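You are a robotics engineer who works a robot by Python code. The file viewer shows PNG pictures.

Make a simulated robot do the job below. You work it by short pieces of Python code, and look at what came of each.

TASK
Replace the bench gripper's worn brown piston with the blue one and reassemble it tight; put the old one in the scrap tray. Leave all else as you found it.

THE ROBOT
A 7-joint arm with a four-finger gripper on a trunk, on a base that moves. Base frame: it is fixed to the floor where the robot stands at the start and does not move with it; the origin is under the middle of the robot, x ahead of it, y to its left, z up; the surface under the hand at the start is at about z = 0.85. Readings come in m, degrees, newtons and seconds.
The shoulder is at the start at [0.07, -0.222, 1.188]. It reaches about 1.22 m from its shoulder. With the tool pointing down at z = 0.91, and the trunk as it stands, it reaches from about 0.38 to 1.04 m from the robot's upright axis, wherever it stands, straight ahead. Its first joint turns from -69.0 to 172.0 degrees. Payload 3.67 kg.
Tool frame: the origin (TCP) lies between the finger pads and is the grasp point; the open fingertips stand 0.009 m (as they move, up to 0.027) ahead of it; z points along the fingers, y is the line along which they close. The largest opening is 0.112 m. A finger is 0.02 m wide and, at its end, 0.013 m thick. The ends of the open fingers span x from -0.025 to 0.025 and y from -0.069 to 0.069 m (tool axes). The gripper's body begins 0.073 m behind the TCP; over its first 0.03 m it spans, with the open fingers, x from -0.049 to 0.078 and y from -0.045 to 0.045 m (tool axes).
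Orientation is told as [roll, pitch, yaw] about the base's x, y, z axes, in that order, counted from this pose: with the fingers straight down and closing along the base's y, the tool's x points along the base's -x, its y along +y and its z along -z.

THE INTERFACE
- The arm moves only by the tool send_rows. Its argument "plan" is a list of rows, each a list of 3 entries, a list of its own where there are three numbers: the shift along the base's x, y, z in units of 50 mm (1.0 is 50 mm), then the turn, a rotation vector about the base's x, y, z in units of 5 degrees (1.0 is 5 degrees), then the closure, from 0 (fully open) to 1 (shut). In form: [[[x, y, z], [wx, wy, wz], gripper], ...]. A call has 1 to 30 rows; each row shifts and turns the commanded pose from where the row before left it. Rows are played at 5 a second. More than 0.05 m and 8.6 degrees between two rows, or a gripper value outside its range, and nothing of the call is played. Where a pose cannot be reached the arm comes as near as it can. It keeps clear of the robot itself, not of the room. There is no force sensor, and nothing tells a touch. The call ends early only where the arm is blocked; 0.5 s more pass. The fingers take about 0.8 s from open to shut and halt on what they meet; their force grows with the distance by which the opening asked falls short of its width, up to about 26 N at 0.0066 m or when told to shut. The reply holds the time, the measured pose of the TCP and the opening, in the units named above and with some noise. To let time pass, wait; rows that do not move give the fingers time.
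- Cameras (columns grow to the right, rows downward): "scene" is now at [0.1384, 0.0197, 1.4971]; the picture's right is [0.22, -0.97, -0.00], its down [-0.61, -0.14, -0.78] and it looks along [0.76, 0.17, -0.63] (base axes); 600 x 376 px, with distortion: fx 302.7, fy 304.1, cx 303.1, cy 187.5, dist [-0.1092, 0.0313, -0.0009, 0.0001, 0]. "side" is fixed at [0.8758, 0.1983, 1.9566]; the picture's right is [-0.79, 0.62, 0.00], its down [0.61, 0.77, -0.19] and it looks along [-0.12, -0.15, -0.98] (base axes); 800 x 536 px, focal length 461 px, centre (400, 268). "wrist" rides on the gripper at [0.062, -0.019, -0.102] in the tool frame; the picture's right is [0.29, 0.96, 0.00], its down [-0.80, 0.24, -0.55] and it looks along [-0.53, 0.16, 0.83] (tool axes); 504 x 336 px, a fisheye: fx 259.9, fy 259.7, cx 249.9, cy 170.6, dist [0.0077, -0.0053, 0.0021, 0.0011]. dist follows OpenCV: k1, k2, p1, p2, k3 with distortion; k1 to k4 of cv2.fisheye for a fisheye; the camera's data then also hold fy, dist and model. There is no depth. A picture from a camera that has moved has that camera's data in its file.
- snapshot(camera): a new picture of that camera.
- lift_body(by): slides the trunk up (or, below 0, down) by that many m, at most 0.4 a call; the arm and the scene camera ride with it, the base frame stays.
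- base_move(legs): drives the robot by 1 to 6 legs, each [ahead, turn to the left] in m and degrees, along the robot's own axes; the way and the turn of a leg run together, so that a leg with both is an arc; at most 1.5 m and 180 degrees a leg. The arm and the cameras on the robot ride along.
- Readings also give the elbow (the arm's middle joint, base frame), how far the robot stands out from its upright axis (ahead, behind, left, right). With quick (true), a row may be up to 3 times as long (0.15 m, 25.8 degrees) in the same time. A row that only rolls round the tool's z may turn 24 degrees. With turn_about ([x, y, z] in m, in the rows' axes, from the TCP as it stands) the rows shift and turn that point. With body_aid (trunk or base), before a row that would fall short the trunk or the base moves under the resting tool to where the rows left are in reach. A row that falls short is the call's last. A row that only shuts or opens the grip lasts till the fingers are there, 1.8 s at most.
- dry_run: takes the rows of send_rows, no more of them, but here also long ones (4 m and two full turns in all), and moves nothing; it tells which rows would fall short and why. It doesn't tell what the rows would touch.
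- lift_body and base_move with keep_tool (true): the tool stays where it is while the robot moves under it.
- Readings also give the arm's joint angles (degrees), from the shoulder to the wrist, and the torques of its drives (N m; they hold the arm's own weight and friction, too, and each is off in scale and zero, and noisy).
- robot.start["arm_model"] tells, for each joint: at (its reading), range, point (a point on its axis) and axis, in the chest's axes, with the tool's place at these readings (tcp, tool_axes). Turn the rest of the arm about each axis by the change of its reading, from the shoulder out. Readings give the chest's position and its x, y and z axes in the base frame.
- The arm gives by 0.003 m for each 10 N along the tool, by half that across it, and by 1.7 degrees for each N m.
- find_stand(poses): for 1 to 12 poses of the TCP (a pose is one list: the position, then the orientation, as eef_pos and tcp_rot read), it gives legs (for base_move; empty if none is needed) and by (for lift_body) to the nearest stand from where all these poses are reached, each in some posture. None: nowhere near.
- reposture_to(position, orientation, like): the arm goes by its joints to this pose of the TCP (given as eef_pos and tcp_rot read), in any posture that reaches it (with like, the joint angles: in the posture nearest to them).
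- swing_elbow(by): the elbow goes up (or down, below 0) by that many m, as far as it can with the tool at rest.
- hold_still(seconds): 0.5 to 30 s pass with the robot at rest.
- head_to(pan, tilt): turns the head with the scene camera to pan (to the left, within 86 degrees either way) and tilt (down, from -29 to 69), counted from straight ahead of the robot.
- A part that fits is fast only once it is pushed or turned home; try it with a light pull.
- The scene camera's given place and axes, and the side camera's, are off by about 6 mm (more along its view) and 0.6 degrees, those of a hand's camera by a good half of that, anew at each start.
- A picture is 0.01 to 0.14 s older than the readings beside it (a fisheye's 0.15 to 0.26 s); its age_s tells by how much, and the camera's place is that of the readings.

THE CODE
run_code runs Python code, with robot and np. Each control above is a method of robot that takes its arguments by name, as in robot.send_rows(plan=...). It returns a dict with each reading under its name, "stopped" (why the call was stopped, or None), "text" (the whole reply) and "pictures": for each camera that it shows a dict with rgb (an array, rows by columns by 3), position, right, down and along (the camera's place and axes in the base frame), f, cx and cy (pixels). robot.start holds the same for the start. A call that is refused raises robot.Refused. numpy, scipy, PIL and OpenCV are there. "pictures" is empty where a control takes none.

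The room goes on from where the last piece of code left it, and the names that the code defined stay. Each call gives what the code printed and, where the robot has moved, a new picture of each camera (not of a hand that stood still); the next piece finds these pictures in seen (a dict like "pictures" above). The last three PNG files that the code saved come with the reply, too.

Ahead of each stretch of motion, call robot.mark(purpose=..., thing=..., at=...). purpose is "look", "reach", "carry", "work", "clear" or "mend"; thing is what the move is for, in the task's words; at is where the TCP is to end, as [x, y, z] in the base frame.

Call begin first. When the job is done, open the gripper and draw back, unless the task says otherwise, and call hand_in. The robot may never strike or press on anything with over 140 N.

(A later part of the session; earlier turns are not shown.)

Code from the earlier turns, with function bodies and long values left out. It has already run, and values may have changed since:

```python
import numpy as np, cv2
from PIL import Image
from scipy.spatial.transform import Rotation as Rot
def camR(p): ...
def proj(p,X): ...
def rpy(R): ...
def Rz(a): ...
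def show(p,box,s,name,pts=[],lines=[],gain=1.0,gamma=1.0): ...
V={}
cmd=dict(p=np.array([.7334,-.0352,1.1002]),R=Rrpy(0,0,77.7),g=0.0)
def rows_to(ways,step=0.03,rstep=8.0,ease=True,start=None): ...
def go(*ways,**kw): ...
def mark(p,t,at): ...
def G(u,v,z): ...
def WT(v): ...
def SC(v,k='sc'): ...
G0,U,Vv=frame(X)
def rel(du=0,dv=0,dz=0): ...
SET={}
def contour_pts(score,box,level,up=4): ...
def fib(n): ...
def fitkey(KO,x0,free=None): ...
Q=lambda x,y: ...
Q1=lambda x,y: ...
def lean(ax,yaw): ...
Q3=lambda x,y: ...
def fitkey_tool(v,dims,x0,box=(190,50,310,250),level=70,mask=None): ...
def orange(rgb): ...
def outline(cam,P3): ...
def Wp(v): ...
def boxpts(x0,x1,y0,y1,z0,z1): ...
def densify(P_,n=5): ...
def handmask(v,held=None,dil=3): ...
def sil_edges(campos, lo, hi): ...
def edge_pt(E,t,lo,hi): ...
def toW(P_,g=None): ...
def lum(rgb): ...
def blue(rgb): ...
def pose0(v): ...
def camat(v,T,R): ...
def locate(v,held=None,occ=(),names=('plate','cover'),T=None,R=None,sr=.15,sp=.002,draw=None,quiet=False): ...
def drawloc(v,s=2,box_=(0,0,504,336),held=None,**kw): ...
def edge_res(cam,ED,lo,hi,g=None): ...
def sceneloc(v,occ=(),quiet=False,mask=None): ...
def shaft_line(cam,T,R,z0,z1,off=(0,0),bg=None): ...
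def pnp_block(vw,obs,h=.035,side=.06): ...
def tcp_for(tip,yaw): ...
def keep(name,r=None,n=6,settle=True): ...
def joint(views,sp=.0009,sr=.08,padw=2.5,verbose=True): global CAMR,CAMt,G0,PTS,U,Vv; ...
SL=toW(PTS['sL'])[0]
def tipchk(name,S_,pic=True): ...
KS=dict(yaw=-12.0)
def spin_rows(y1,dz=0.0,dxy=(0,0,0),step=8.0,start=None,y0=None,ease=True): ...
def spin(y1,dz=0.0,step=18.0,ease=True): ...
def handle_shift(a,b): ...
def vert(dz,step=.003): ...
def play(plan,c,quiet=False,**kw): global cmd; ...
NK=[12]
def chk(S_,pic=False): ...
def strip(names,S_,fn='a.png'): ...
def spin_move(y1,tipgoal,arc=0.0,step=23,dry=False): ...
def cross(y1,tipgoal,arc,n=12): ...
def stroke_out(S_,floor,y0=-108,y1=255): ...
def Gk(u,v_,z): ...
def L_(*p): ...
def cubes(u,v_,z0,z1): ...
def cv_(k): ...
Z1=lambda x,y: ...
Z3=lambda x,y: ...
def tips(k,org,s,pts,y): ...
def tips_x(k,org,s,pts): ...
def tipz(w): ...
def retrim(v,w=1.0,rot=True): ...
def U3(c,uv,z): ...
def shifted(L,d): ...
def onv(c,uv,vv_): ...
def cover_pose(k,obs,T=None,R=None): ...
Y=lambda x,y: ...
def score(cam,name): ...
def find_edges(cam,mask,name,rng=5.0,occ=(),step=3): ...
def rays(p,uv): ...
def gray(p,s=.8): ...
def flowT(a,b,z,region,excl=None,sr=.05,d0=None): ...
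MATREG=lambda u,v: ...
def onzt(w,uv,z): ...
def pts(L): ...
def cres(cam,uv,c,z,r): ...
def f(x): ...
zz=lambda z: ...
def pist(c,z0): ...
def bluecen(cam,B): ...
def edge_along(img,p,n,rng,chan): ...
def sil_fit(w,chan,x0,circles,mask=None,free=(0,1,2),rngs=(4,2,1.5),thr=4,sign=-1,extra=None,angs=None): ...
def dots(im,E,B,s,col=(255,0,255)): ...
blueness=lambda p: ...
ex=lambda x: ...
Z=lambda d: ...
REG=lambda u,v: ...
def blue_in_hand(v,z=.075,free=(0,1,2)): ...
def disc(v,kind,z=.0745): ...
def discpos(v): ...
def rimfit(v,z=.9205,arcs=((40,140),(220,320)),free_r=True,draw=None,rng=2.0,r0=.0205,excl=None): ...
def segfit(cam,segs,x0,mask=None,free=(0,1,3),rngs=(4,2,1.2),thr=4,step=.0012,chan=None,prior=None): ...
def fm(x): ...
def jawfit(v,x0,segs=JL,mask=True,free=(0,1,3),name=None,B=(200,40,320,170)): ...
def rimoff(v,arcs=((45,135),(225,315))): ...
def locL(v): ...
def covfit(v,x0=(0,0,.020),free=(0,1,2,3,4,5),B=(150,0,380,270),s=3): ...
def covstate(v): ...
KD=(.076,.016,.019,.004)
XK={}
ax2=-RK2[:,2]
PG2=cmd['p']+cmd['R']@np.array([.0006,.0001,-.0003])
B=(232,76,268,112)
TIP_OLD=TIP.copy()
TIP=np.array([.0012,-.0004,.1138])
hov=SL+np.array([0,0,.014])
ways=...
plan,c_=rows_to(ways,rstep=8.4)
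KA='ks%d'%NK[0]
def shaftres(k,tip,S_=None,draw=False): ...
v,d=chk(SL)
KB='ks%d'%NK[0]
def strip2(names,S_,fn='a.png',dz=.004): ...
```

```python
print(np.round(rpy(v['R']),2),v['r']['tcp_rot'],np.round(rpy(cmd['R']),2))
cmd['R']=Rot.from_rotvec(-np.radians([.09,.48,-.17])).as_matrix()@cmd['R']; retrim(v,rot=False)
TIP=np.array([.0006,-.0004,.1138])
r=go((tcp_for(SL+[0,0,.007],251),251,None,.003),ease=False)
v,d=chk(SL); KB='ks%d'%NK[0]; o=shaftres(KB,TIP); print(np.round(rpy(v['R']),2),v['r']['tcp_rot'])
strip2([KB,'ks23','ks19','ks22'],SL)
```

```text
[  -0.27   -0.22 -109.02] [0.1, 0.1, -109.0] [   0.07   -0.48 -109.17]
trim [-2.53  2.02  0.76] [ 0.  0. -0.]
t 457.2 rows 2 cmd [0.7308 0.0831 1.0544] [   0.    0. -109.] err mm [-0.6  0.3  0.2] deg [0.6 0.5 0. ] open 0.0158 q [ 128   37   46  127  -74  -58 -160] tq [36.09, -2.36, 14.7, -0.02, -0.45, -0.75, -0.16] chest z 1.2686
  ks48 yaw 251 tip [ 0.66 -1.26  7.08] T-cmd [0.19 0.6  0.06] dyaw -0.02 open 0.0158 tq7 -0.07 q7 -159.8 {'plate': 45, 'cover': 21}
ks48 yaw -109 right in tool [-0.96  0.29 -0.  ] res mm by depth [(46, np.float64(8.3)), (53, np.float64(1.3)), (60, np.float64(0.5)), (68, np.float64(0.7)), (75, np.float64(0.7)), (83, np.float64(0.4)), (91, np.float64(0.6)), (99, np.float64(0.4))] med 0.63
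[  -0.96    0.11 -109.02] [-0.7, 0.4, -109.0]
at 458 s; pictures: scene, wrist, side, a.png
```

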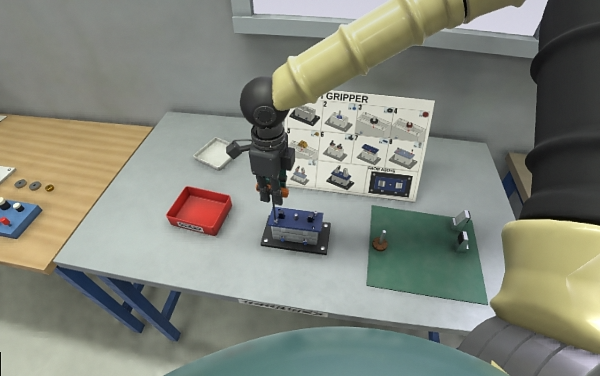

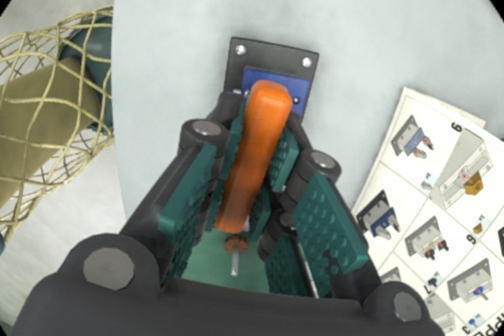

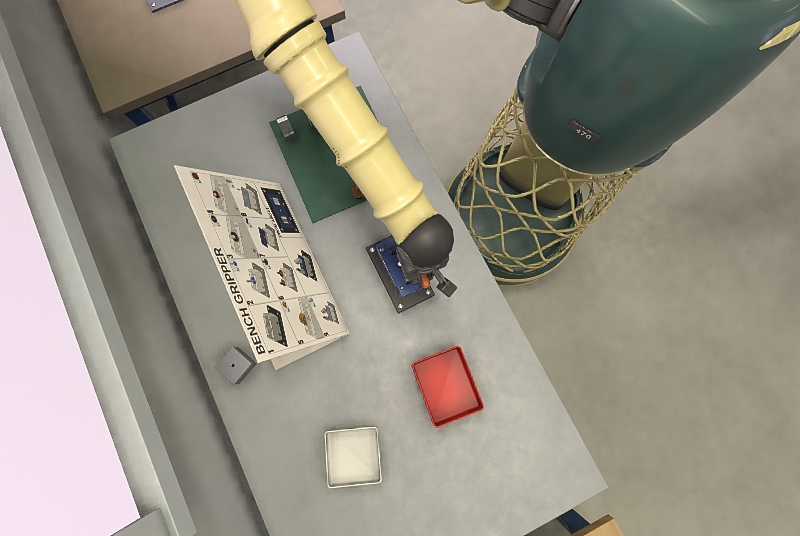

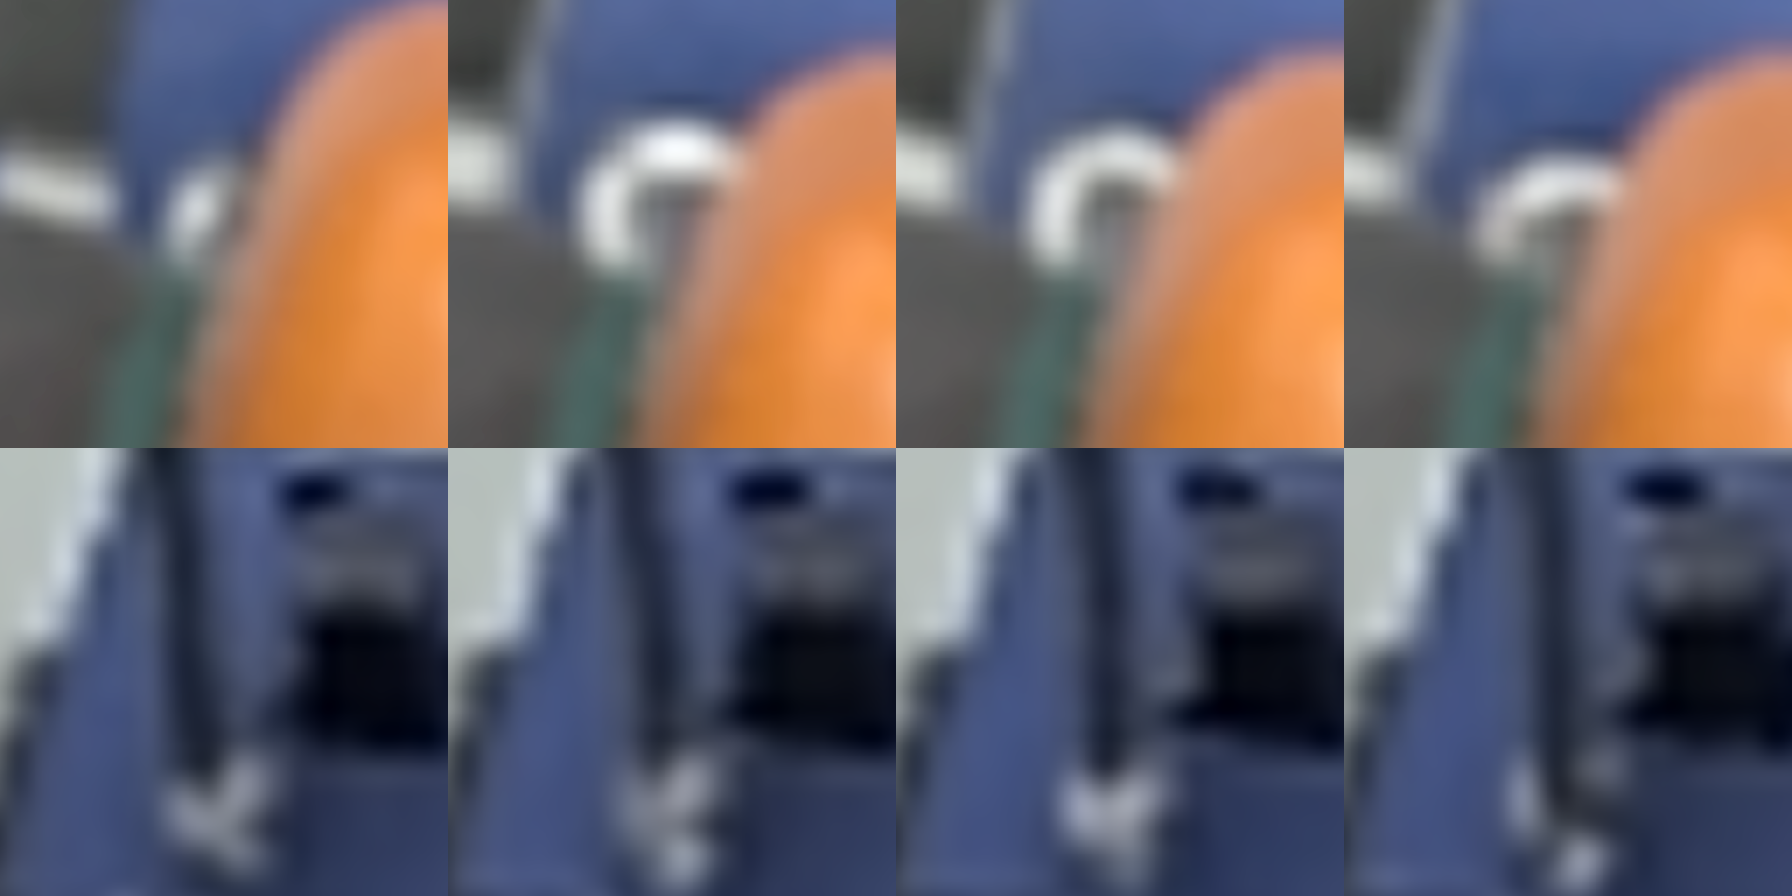

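```python
def trimall(v):
    Rm=Rot.from_rotvec(.5*Rot.from_matrix(v['R']@pose0(v)[1].T).as_rotvec()).as_matrix()@pose0(v)[1]
    tip=v['T']+v['R']@TIP; cmd['R']=Rm; cmd['p']=tip-Rm@TIP; print('now',np.round(rpy(Rm),2))
trimall(v)
r=go((tcp_for(SL+[0,0,.0065],251),251,None,.003),ease=False)
v,d=chk(SL); KB='ks%d'%NK[0]; o=shaftres(KB,TIP); print(np.round(rpy(v['R']),2),v['r']['tcp_rot'])
strip2([KB,'ks23','ks19','ks22'],SL)
```

```text
now [  -0.81    0.24 -109.02]
t 458.3 rows 1 cmd [0.7308 0.0831 1.0539] [   0.    0. -109.] err mm [-2.1  0.4  0.3] deg [ 0.  -0.2 -0.1] open 0.0158 q [ 129   36   46  127  -74  -58 -159] tq [38.32, -2.37, 15.06, -0.39, -0.33, -0.53, 0.01] chest z 1.2686
  ks49 yaw 251 tip [-0.13 -0.37  6.33] T-cmd [ 0.17 -0.2  -0.17] dyaw -0.05 open 0.0158 tq7 -0.04 q7 -158.9 {'plate': 46, 'cover': 23}
ks49 yaw -109 right in tool [-0.96  0.29  0.01] res mm by depth [(45, np.float64(2.5)), (52, np.float64(1.4)), (60, np.float64(0.6)), (67, np.float64(1.1)), (75, np.float64(0.1)), (83, np.float64(1.2)), (91, np.float64(1.3)), (99, np.float64(0.7))] med 1.02
[  -0.07   -0.16 -109.05] [0.2, 0.2, -109.1]
at 459 s; pictures: scene, wrist, side, a.png
```

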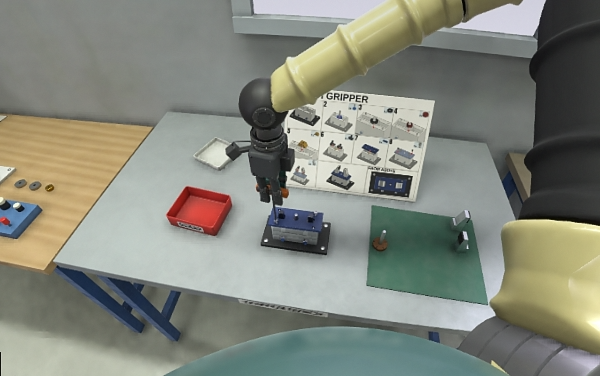

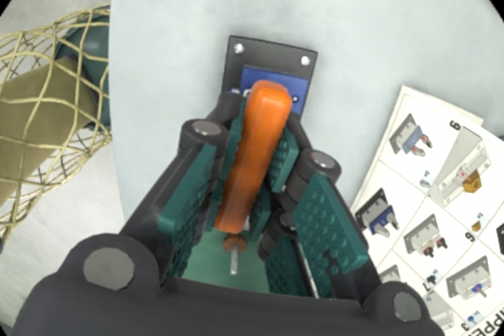

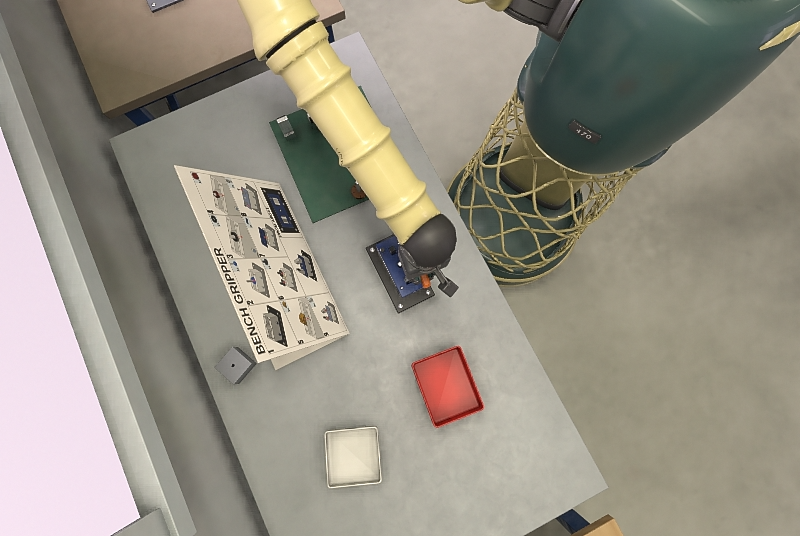

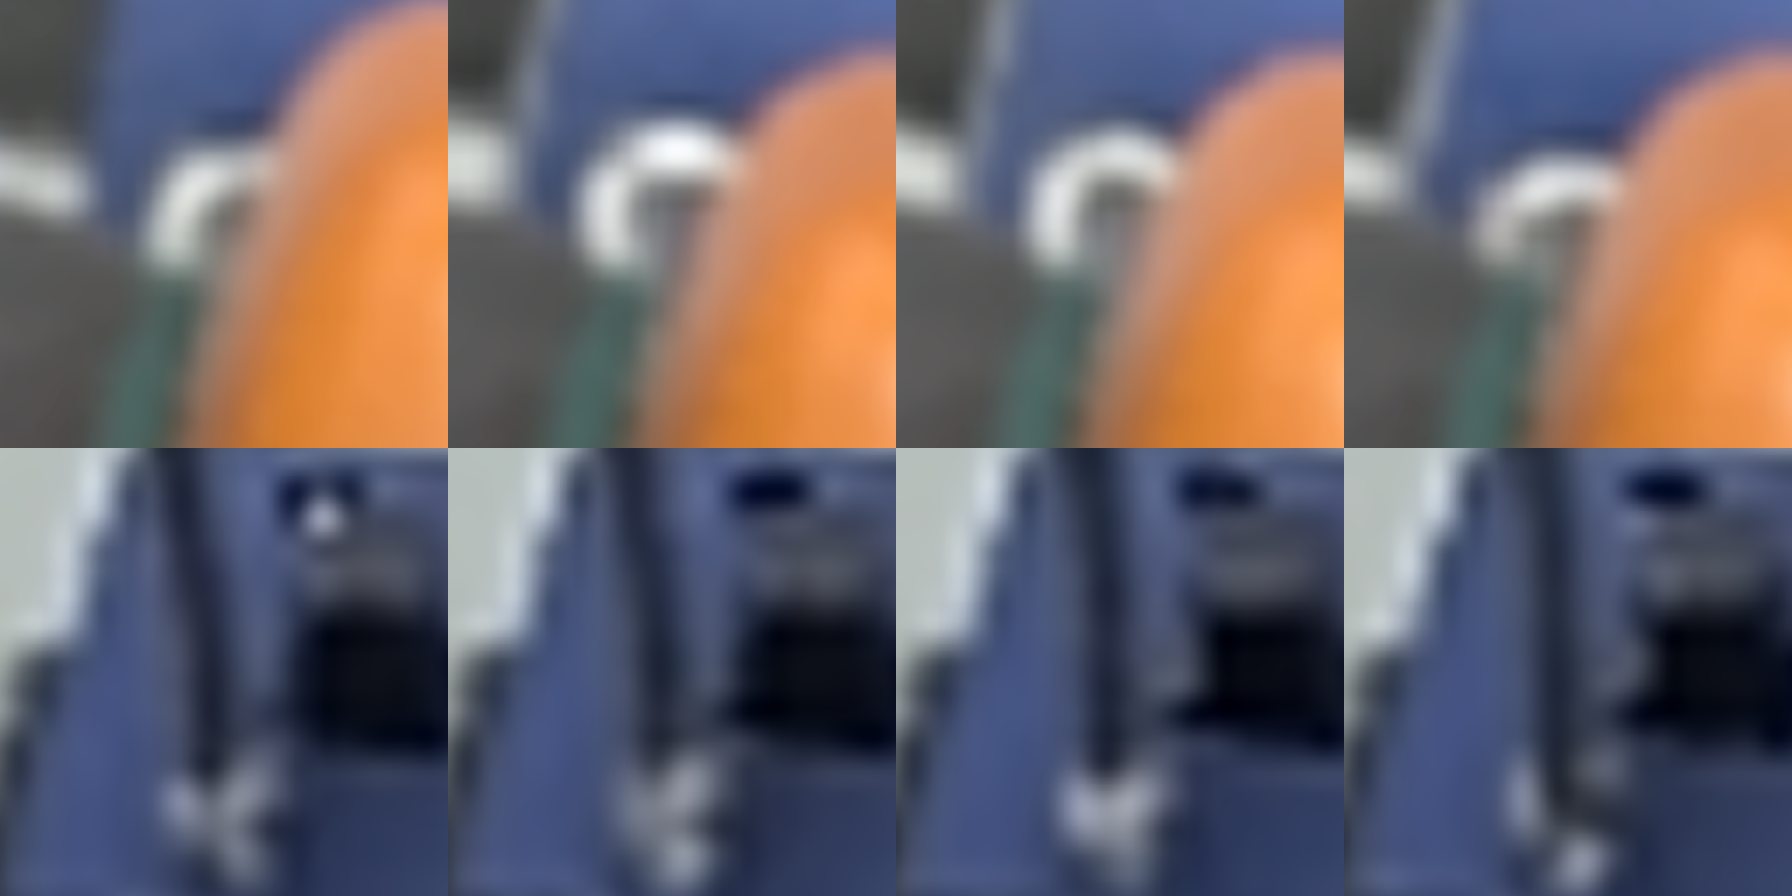

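```python
mark('work','left cover screw',tcp_for(SL+[0,0,-.0044],-108))
r=go((rel(0,.0005,-.0012),None,None),(rel(0,.0005,-.0082),None,None,.0024),ease=False)
v,d=chk(SL); KB='ks%d'%NK[0]; print(v['r']['joint torques'],'cmd tip z',round((cmd['p'][2]-TIP[2]-SL[2])*1e3,1))
strip2([KB,'ks18','ks22'],SL)
```

```text
t 459.7 rows 4 cmd [0.7313 0.083  1.0457] [   0.    0. -109.] err mm [-1.2  1.4  2.2] deg [-0.  -0.1 -0.1] open 0.0158 q [ 128   36   46  127  -75  -58 -159] tq [36.85, -2.93, 12.99, 0.92, -0.74, -0.29, -0.12] chest z 1.2687
  ks50 yaw 251 tip [-0.32  0.21  0.23] T-cmd [0.35 0.16 1.93] dyaw -0.04 open 0.0158 tq7 0.16 q7 -158.8 {'plate': 48, 'cover': 22}
[35.27, -4.29, 13.7, -0.47, -0.72, 0.13, 0.16] cmd tip z -1.7
at 460 s; pictures: scene, wrist, side, a.png
```

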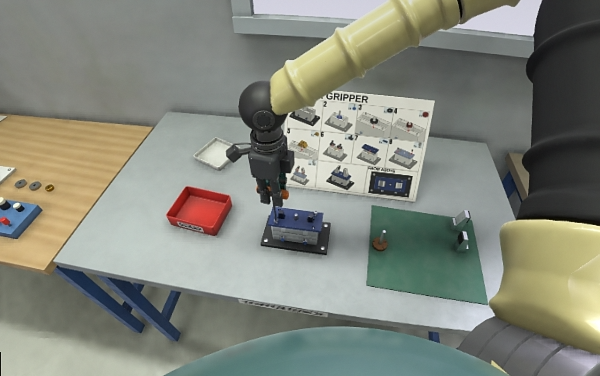

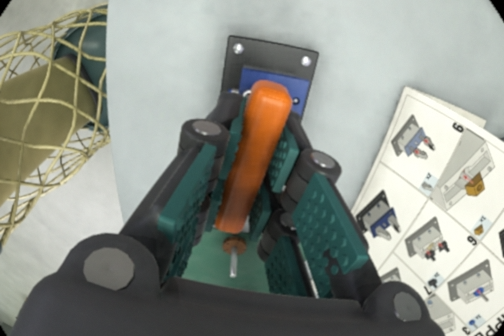

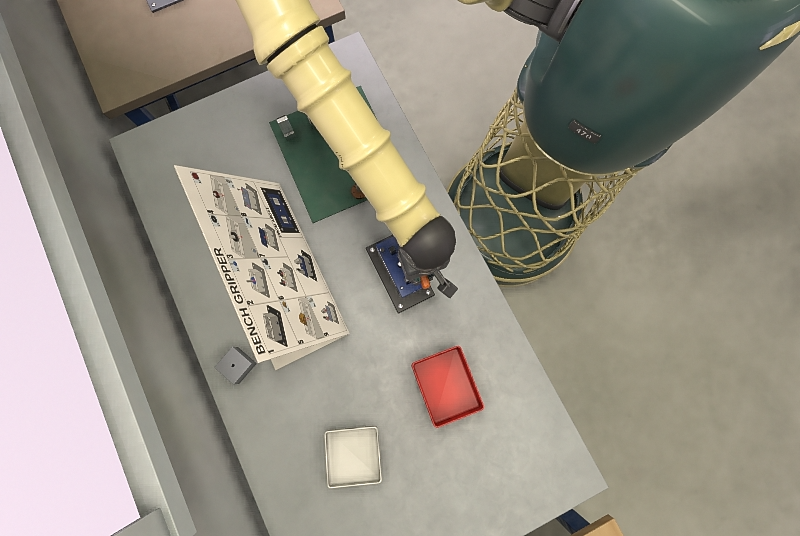

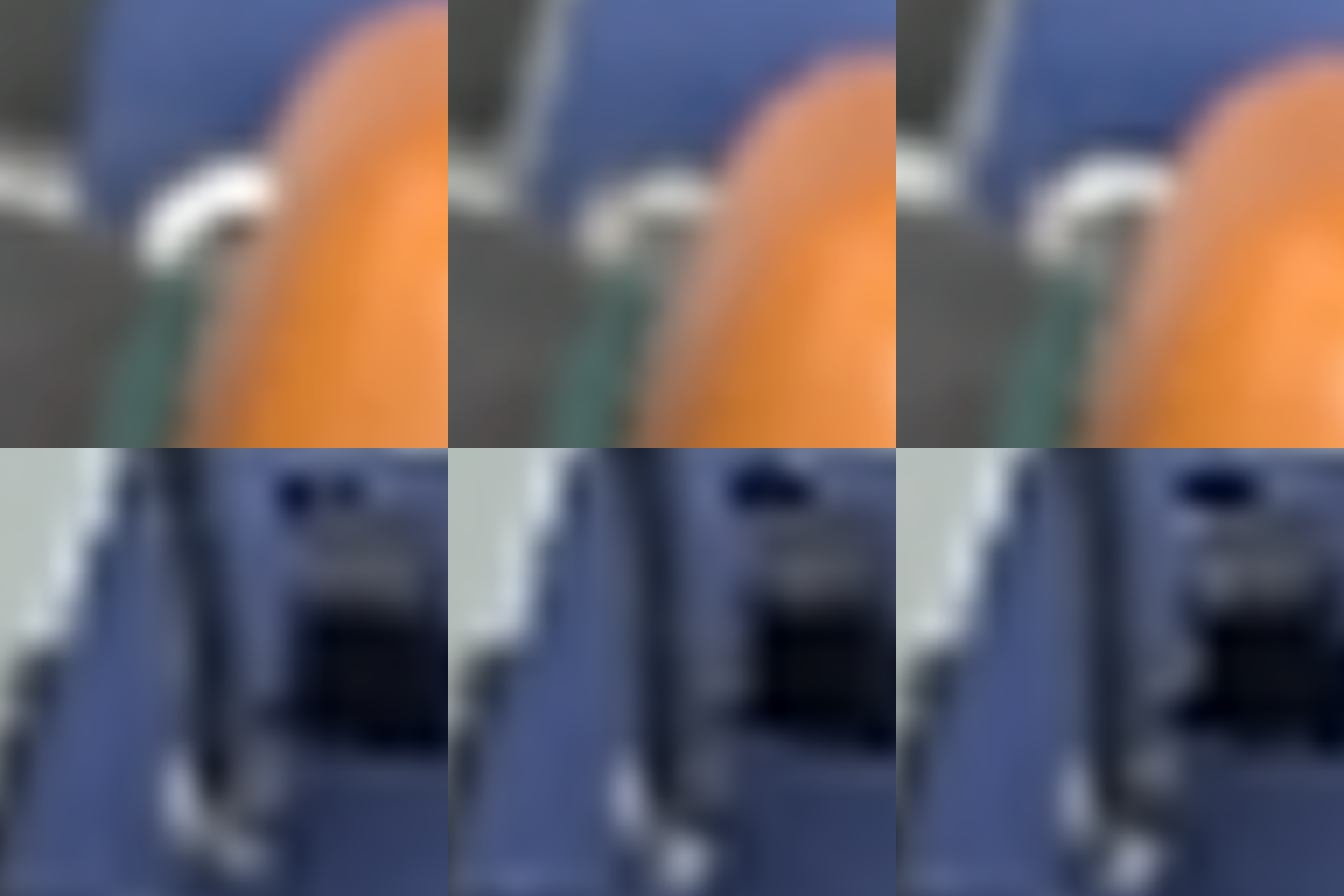

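```python
QUIET=True
spin(211,step=8,ease=False); v,d1=chk(SL); print(v['r']['joint torques'])
spin(-108,dz=-.0006,step=18); v,d2=chk(SL); print(v['r']['joint torques'],'cmd tip z',round((cmd['p'][2]-TIP[2]-SL[2])*1e3,1))
strip2(['ks%d'%(NK[0]-1),'ks%d'%NK[0],'ks21','ks17'],SL)
```

```text
ks51 yaw 211 tip [-0.01 -0.11 -0.33] T-cmd [ 0.07 -0.38  1.37] dyaw 0.31 open 0.0158 tq7 -0.07 q7 -119.8 {'plate': 83, 'cover': 55}
[32.44, -4.07, 10.27, 0.83, -0.58, -0.8, -0.07]
  ks52 yaw -108 tip [ 1.54  0.37 -0.75] T-cmd [0.74 0.18 1.54] dyaw -0.49 open 0.0158 tq7 0.02 q7 115.8 {'plate': 46, 'cover': 14}
[28.31, 11.47, -2.45, -2.39, -0.67, -0.39, 0.02] cmd tip z -2.3
at 467 s; pictures: scene, wrist, side, a.png
```

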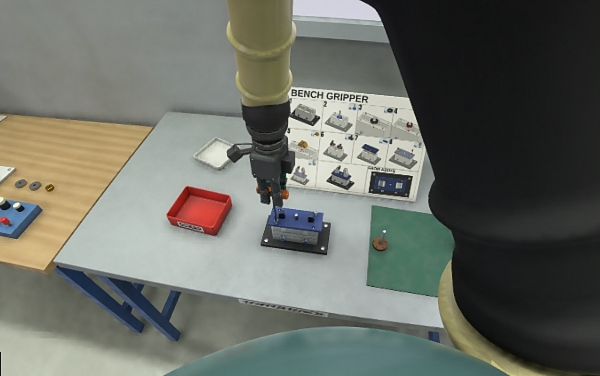

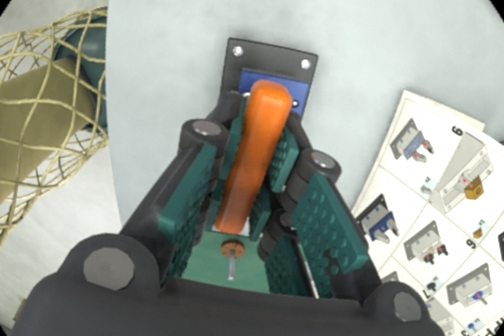

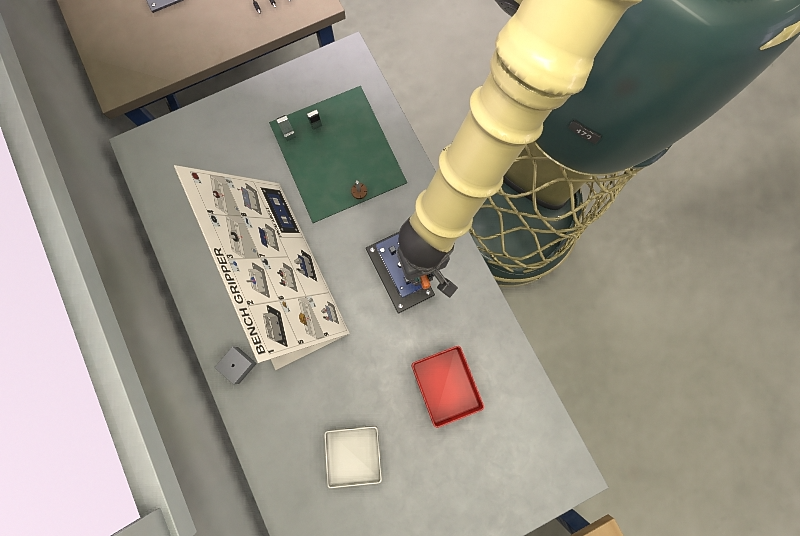

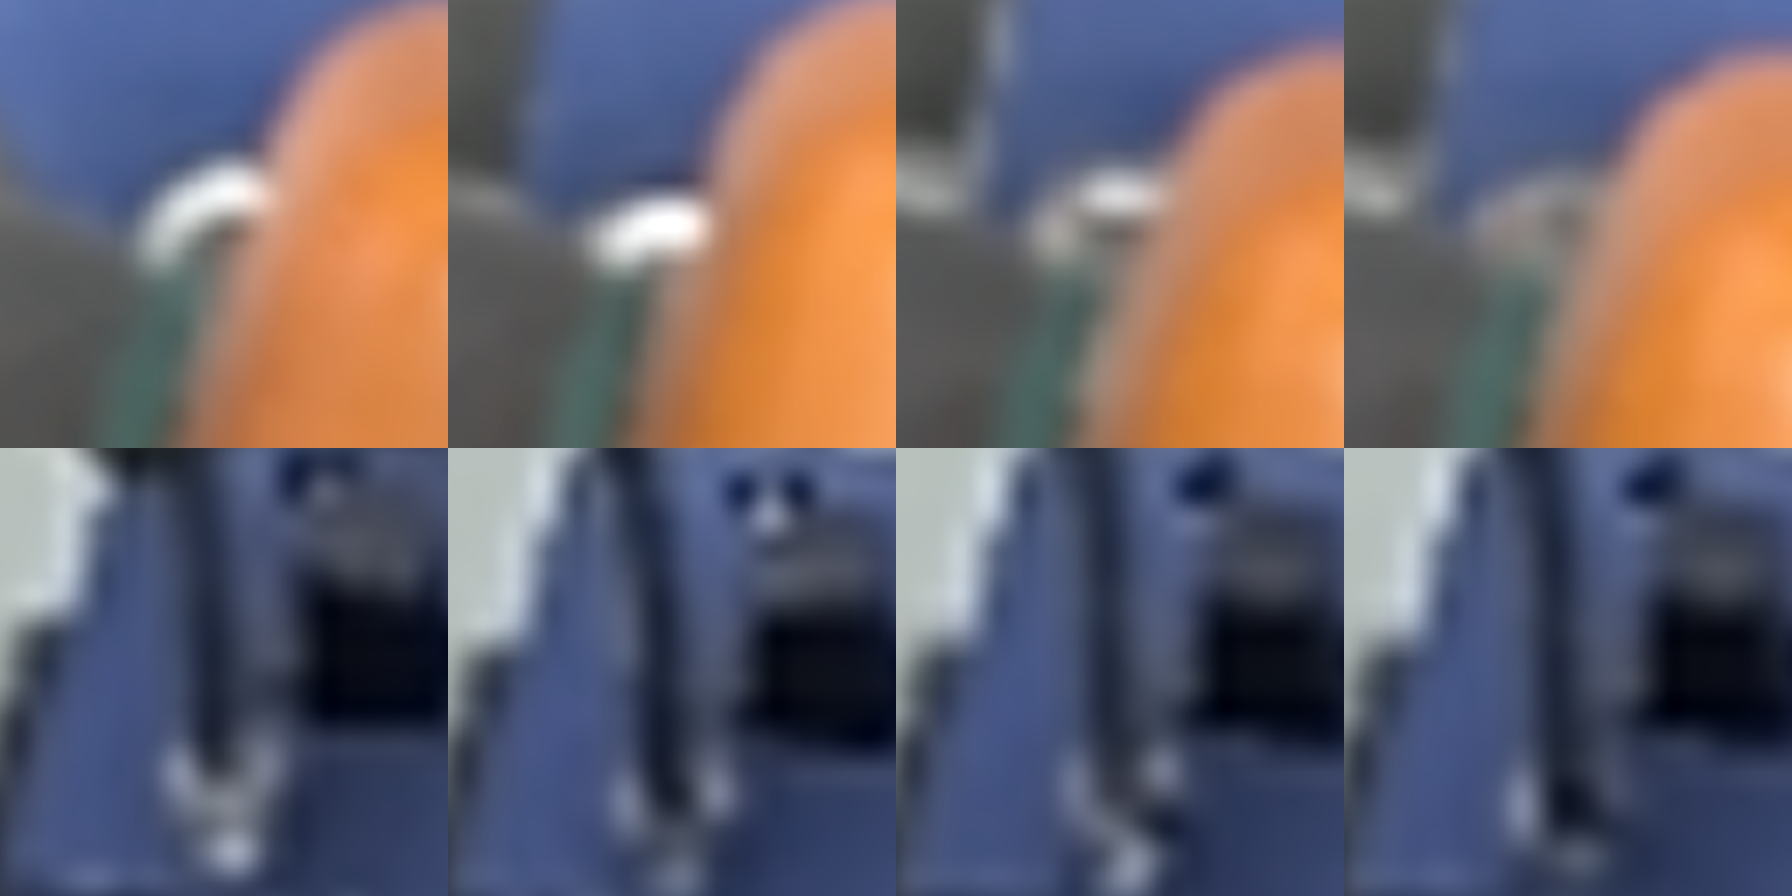

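```python
def ringfit(v,z,r=.0051,x0=None):
    w=WT(v); I=w['rgb'].astype(float); ch=I[...,0]+I[...,1]-1.2*I[...,2]
    m=cv2.dilate((orange(w['rgb'])>35).astype(np.uint8),np.ones((3,3)))>0; m[96:]=True
    try:
        x,E,med=sil_fit(w,ch,[.001 if x0 is None else x0,0,z],[(0,r)],angs=np.arange(-110,40,5),mask=m,free=(0,1),thr=5,rngs=(2.5,1.5,1))
        return np.round(x[:2]*1e3,2).tolist(),len(E),round(med,2)
    except Exception as e: return None
for k in['ks4','ks10','ks14','ks17','ks18','ks21','ks22']: print(k,ringfit(V[k],.113-.0044))
for k in['ks50','ks51','ks52']: print(k,ringfit(V[k],.1138-.0044))
for k in['ks23','ks50','ks51','ks52']: fitkey_tool(V[k],KD,[0,0,.005,0,0,0],box=(190,40,320,250))
```

```text
ks4 ([2.82, -0.13], 14, 0.02)
ks10 ([1.71, -0.03], 17, 0.06)
ks14 ([1.52, -0.02], 16, 0.06)
ks17 ([1.14, -0.85], 17, 0.08)
ks18 ([1.12, -0.78], 16, 0.07)
ks21 ([1.22, -0.66], 19, 0.03)
ks22 ([1.93, -0.73], 20, 0.04)
ks50 ([1.54, 0.04], 17, 0.07)
ks51 ([1.35, -0.07], 14, 0.03)
ks52 ([-0.62, -0.49], 11, 0.05)
(0.076, 0.016, 0.019, 0.004) [-1.2758  1.2312  5.0793] [-4.6928 -1.2537 -0.6104] 1.4309516783232388
(0.076, 0.016, 0.019, 0.004) [-0.1541  1.2924  6.8243] [-4.5809 -2.9089 -0.6834] 1.744737005161185
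(0.076, 0.016, 0.019, 0.004) [-3.2375  5.2236 29.8763] [15.8989 11.9423 -4.8826] 1.2266043213949203
(0.076, 0.016, 0.019, 0.004) [0.0568 1.1078 6.2726] [-4.5712 -3.0118 -0.5648] 1.3000982612041307
at 467 s; pictures: none, as the robot has not moved
```

```python
TIP=np.array([-.0001,-.0004,.1135])
def handle_z(v):
    c=WT(v); u=contour_pts(orange(c['rgb']),(190,40,320,250),70)
    return u[:,1].min(),u[:,1].max()
def tipz_cmd(S_): return cmd['p'][2]+(cmd['R']@TIP)[2]-S_[2]
def rewind(S_,floor,y0=255,bias=(0,0)):
    vert(floor+.0075-tipz_cmd(S_),.004); spin(y0,step=23); v,d=chk(S_); e=-(d[:2]-np.array(bias)); assert np.linalg.norm(e)<.003
    go((rel(e[0],e[1],floor+.0055-d[2]),None,None,.003),(rel(e[0],e[1],floor-.0013-d[2]),None,None,.003),ease=False); v,d1=chk(S_)
    print('   ring',ringfit(v,TIP[2]-.0044,x0=TIP[0]),'handle rows',np.round(handle_z(v),1),'tq',v['r']['joint torques'][4:]); return d1
print([np.round(handle_z(V[k]),1) for k in('k7','ks49','ks50','ks52')])
d1=rewind(SL,-.0011)
if d1[2]<-.0011+.0012:
    spin(-108,dz=-.001,step=18); v,d2=chk(SL); print('   ring',ringfit(v,TIP[2]-.0044,x0=TIP[0]),'handle rows',np.round(handle_z(v),1),v['r']['joint torques'],'cmd tip z',round(tipz_cmd(SL)*1e3,1))
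strip2(['ks%d'%(NK[0]-2),'ks%d'%(NK[0]-1),'ks%d'%NK[0],'ks52'],SL)
```

```text
[array([ 80. , 232.2]), array([ 80.2, 233.2]), array([ 80.2, 233. ]), array([ 80. , 233.5])]
  ks53 yaw 255 tip [-1.25  0.02  7.17] T-cmd [-0.2  -0.5   0.77] dyaw -0.01 open 0.0158 tq7 0.13 q7 -162.4 {'plate': 47, 'cover': 25}
  ks54 yaw 255 tip [ 0.64  0.18 -0.19] T-cmd [ 0.02 -0.28  2.98] dyaw -0.07 open 0.0158 tq7 -0.26 q7 -162.0 {'plate': 47, 'cover': 11}
   ring ([-0.32, -0.13], 10, 0.02) handle rows [ 80.  233.2] tq [-0.47, -0.85, -0.26]
  ks55 yaw -108 tip [ 1.86  0.51 -1.71] T-cmd [0.8  0.29 2.46] dyaw -0.24 open 0.0158 tq7 -0.08 q7 120.2 {'plate': 47, 'cover': 11}
   ring ([-1.46, -0.19], 5, 0.0) handle rows [ 79.5 234.2] [29.47, 11.76, -3.65, -1.46, -0.63, -0.45, -0.08] cmd tip z -4.2
at 480 s; pictures: scene, wrist, side, a.png
```

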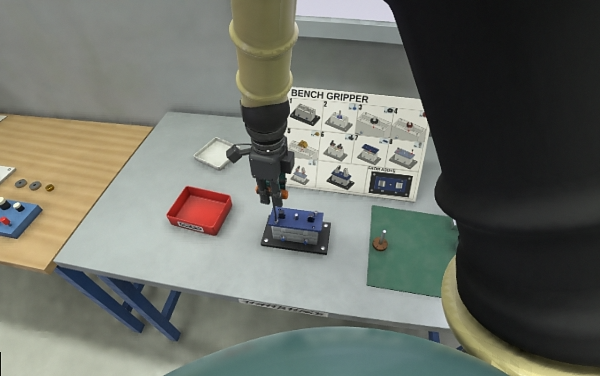

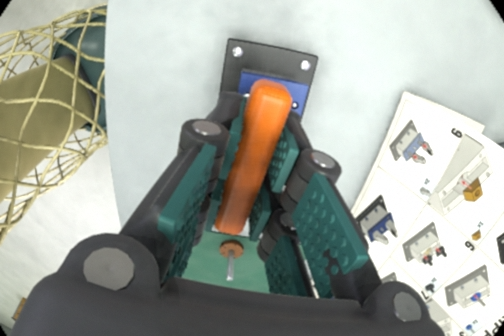

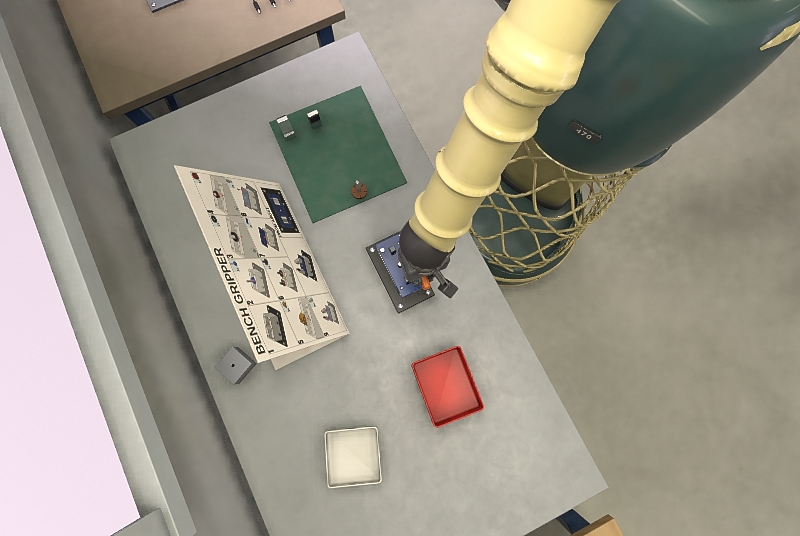

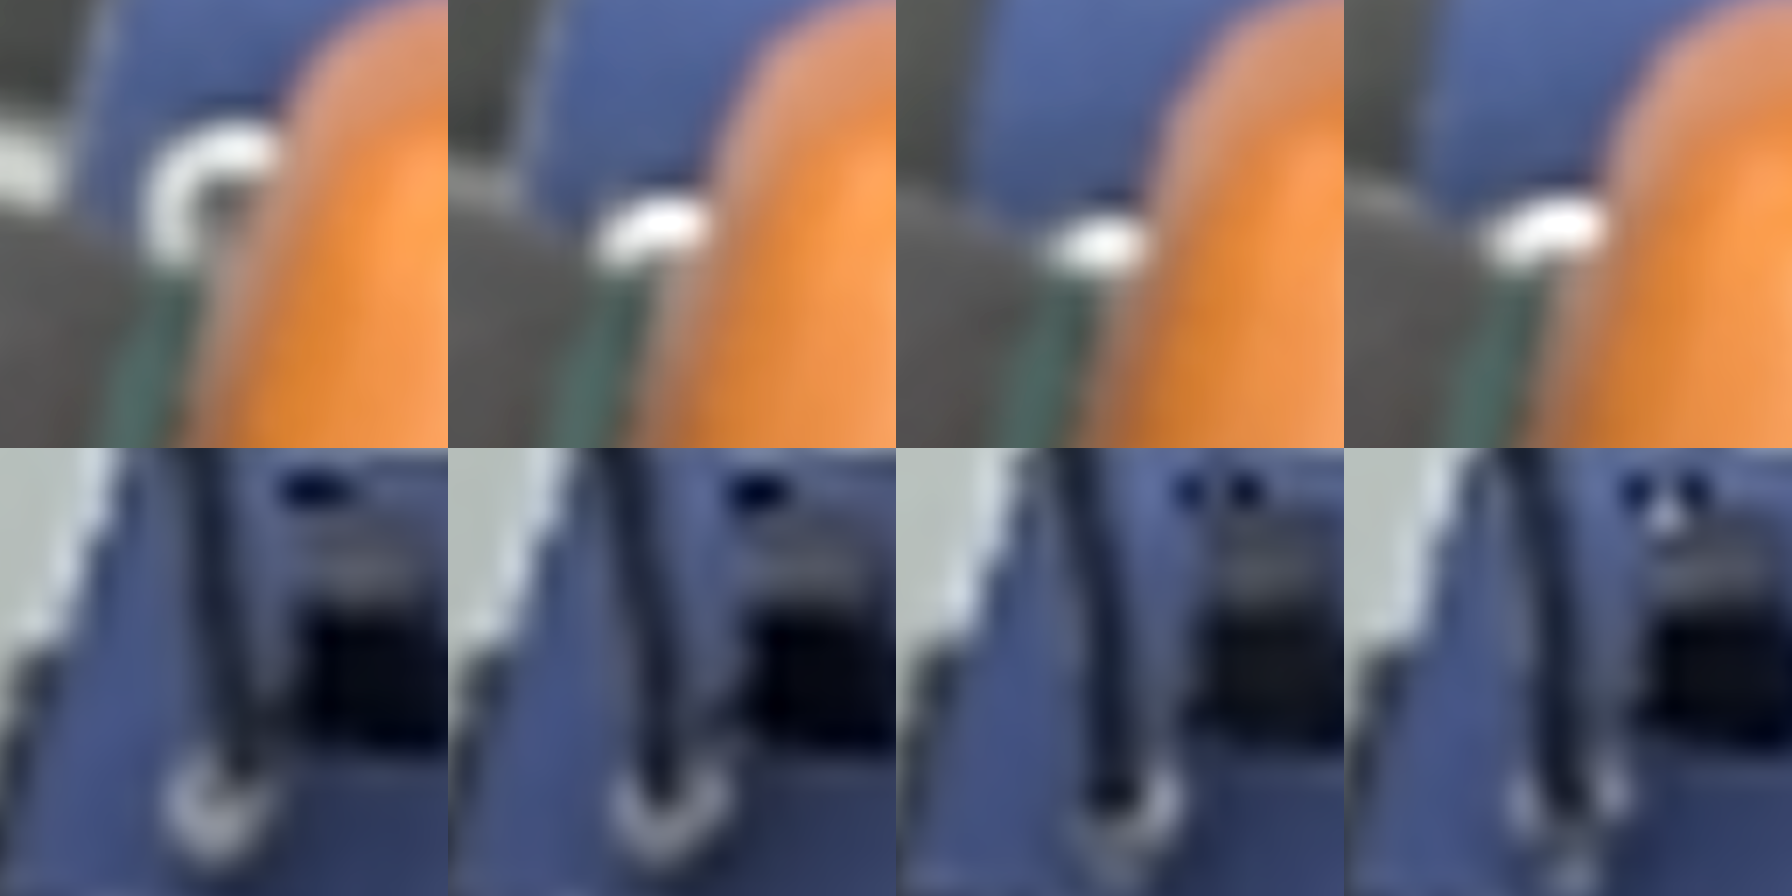

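```python
TIP=np.array([-.0012,-.0004,.1132])
def spin2(y1,du=0.,dv=0.,dz=0.,step=18.0,ease=True):
    y0=KS['yaw']; n=max(1,int(np.ceil(abs(y1-y0)/step))); fr=np.ones(n)
    if ease and n>=3: fr=np.r_[.5,fr,.5]
    fr/=fr.sum(); tip=cmd['p']+cmd['R']@TIP; R=Rz(y1-y0)@cmd['R']; D=U*du+Vv*dv+np.array([0,0,dz])
    plan=[[[float(a) for a in D*f/.05],[0.,0.,float((y1-y0)*f/5)],1.0] for f in fr]
    r=play(plan,dict(p=tip+D-R@TIP,R=R,g=1.0),turn_about=[float(a) for a in cmd['R']@TIP]); KS['yaw']=y1; return r
def rewind(S_,floor,y0=255,bias=(0,0),du=0.,dv=0.,press=.0011):
    vert(floor+.0068-tipz_cmd(S_),.004); spin2(y0,du=du,dv=dv,step=23); v,d=chk(S_); e=-(d[:2]-np.array(bias)); assert np.linalg.norm(e)<.003
    if np.linalg.norm(e)>.0003: go((rel(e[0],e[1],floor+.0055-d[2]),None,None,.003),(rel(e[0],e[1],floor-press-d[2]),None,None,.003),ease=False)
    else: go((rel(e[0],e[1],floor-press-d[2]),None,None,.003),ease=False)
    v,d1=chk(S_)
    print('   ring',ringfit(v,TIP[2]-.0044,x0=TIP[0]),'handle rows',np.round(handle_z(v),1),'tq',v['r']['joint torques'][4:]); return d1
d1=rewind(SL,-.0011,du=.0008)
if d1[2]<-.0011+.0012:
    spin2(-108,du=-.0012,dz=-.001,step=17); v,d2=chk(SL); print('   ring',ringfit(v,TIP[2]-.0044,x0=TIP[0]),'handle rows',np.round(handle_z(v),1),v['r']['joint torques'],'cmd tip z',round(tipz_cmd(SL)*1e3,1))
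strip2(['ks%d'%(NK[0]-2),'ks%d'%(NK[0]-1),'ks%d'%NK[0],'ks55'],SL)
```

```text
ks56 yaw 255 tip [-0.65  0.12  6.53] T-cmd [-1.2  -0.58  0.83] dyaw -0.21 open 0.0158 tq7 0.15 q7 -161.7 {'plate': 46, 'cover': 11}
  ks57 yaw 255 tip [ 0.55  0.36 -1.31] T-cmd [-1.31  0.23  1.73] dyaw -0.23 open 0.0158 tq7 -0.2 q7 -161.5 {'plate': 46, 'cover': 10}
   ring ([-1.51, -0.91], 7, 0.03) handle rows [ 79.5 234. ] tq [-0.42, -1.23, -0.2]
  ks58 yaw -108 tip [-0.36  0.44 -2.02] T-cmd [-1.44  0.36  2.02] dyaw -0.32 open 0.0158 tq7 0.03 q7 125.3 {'plate': 46, 'cover': 13}
   ring ([-0.52, -1.19], 13, 0.09) handle rows [ 79.8 233.5] [33.44, 12.41, -3.1, -2.62, -0.64, -0.92, 0.03] cmd tip z -4.0
at 493 s; pictures: scene, wrist, side, a.png
```

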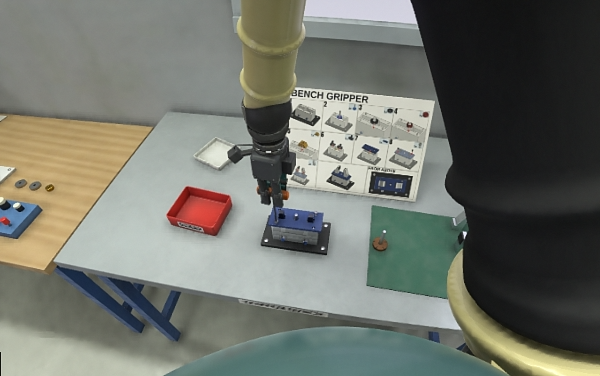

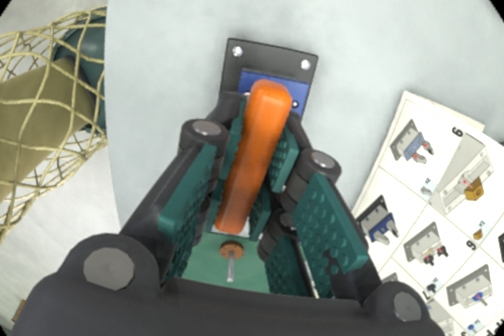

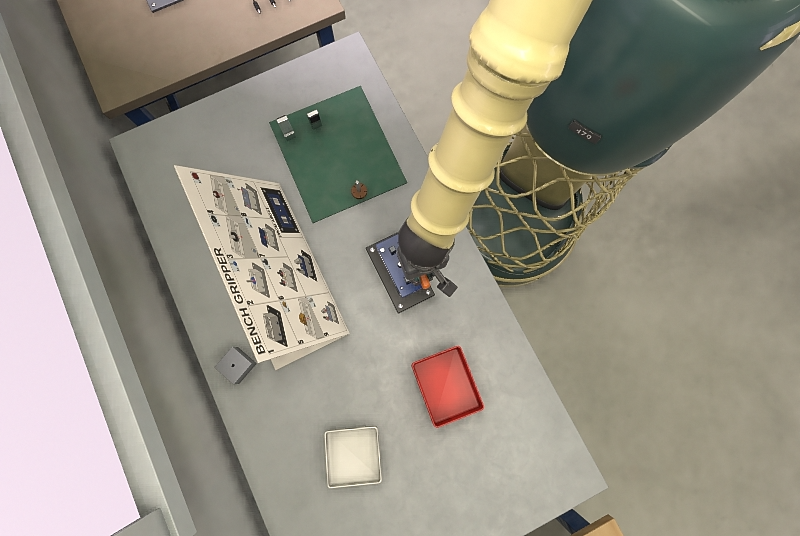

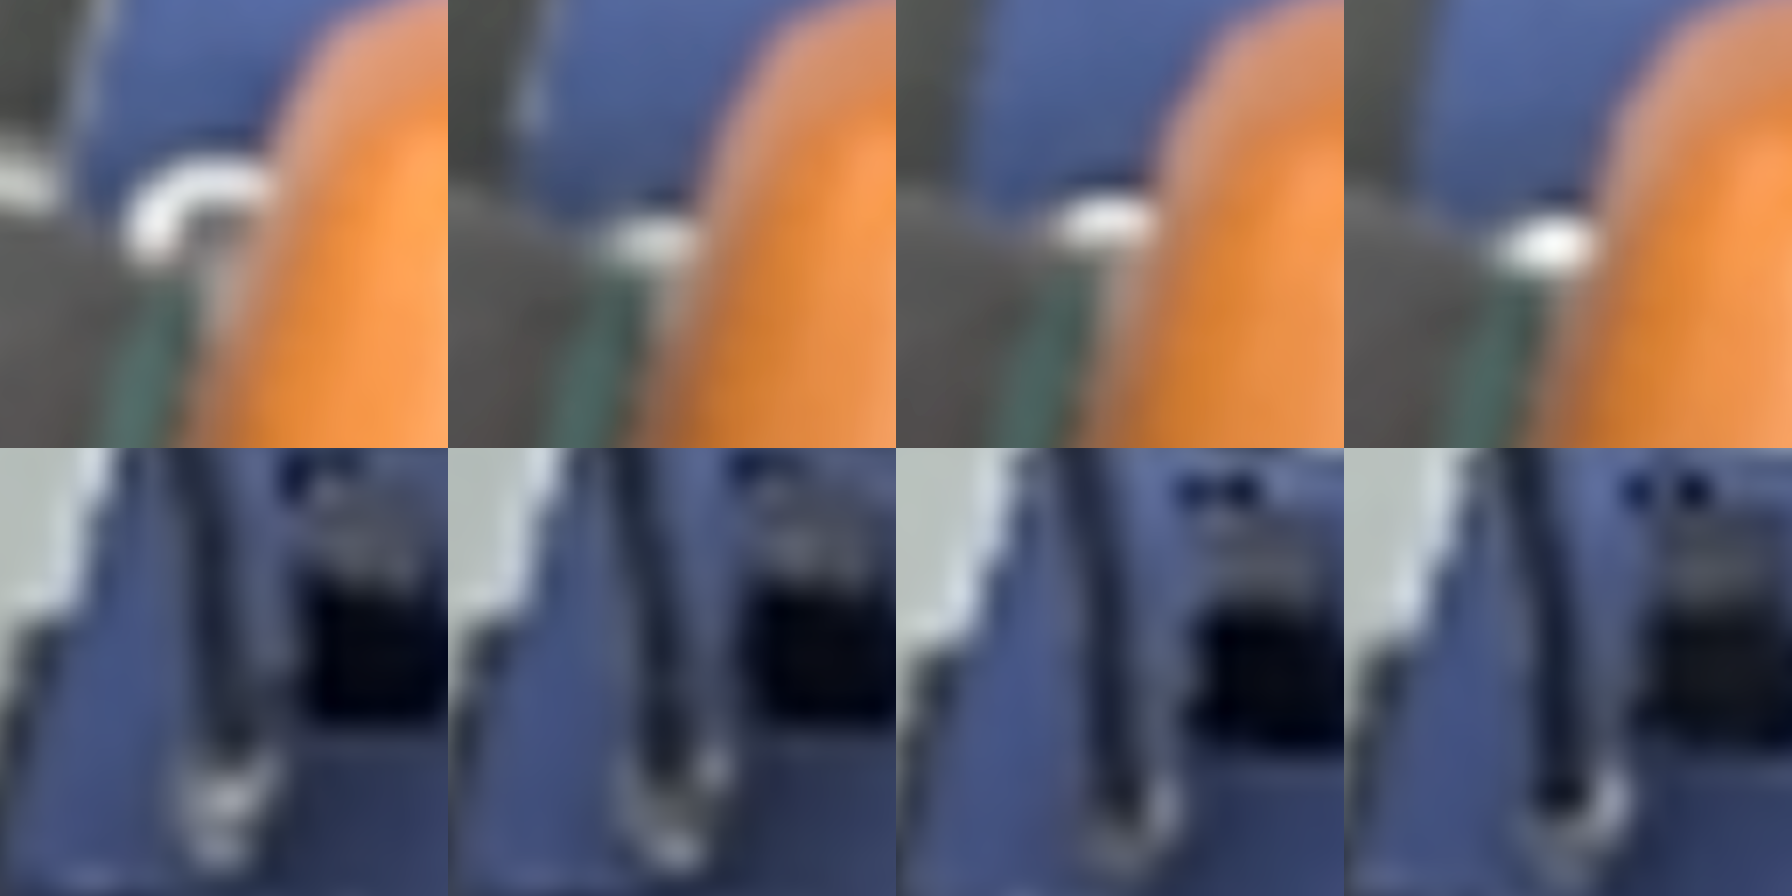

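```python
TIP=np.array([-.0005,-.0005,.1132]); TURN={'L':1085}
def feel(y1,stepdeg,dzturn=-.001,du=0.,lim=.5):
    """short clockwise steps until the screw resists; returns True if it did"""
    while KS['yaw']>y1+1e-6:
        y=max(y1,KS['yaw']-stepdeg); f=(KS['yaw']-y)/360
        r=spin2(y,du=du*f,dz=dzturn*f,step=10,ease=False); tq=r['joint torques'][6]; dy=(r['tcp_rot'][2]-y+180)%360-180
        print('   yaw',round(y),'tq7',tq,'lag %.1f'%dy,'open',r['opening'])
        if abs(tq)>lim or r['opening']>.0164 or dy>1.1: return True
    return False
d1=rewind(SL,-.0021,du=.0008)
if d1[2]<-.0021+.0012:
    spin2(45,du=-.0005,dz=-.0006,step=17); v,d2=chk(SL)
    t=feel(-108,20,du=-.0008); v,d2=chk(SL); TURN['L']+=255-KS['yaw']; print(t,TURN,'ring',ringfit(v,TIP[2]-.0044,x0=TIP[0]),np.round(handle_z(v),1),v['r']['joint torques'],'cmd tip z',round(tipz_cmd(SL)*1e3,1))
strip2(['ks%d'%(NK[0]-2),'ks%d'%(NK[0]-1),'ks%d'%NK[0],'ks58'],SL)
```

```text
ks59 yaw 255 tip [-1.29  0.2   6.43] T-cmd [-2.47 -0.04  1.73] dyaw -0.07 open 0.0158 tq7 0.01 q7 -161.9 {'plate': 46, 'cover': 21}
  ks60 yaw 255 tip [ 0.09  0.04 -1.55] T-cmd [-2.99 -0.36  3.39] dyaw -0.16 open 0.0158 tq7 0.04 q7 -161.1 {'plate': 48, 'cover': 11}
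   ring ([-0.19, -0.11], 10, 0.02) handle rows [ 79.5 233.2] tq [0.17, -0.56, 0.04]
  ks61 yaw 45 tip [ 1.65 -0.47 -1.76] T-cmd [-0.61 -0.1   3.77] dyaw -0.12 open 0.0158 tq7 0.02 q7 34.1 {'plate': 24, 'cover': 56}
   yaw 25 tq7 -0.12 lag -0.1 open 0.0158
   yaw 5 tq7 -0.04 lag 0.2 open 0.0158
   yaw -15 tq7 -0.08 lag 0.1 open 0.0158
   yaw -35 tq7 -0.25 lag -0.1 open 0.0158
   yaw -55 tq7 -0.18 lag -0.2 open 0.0158
   yaw -75 tq7 -0.35 lag -0.2 open 0.0158
   yaw -95 tq7 -0.05 lag 0.2 open 0.0158
   yaw -108 tq7 0.06 lag -0.2 open 0.0158
  ks62 yaw -108 tip [ 1.83  0.06 -2.29] T-cmd [-0.52 -0.12  3.67] dyaw -0.15 open 0.0158 tq7 -0.15 q7 130.8 {'plate': 47, 'cover': 12}
False {'L': 1448} ring ([-1.22, 0.21], 4, 0.0) [ 79.2 233.8] [33.97, 10.72, -1.95, -0.25, -0.52, -1.28, -0.15] cmd tip z -6.0
at 511 s; pictures: scene, wrist, side, a.png
```

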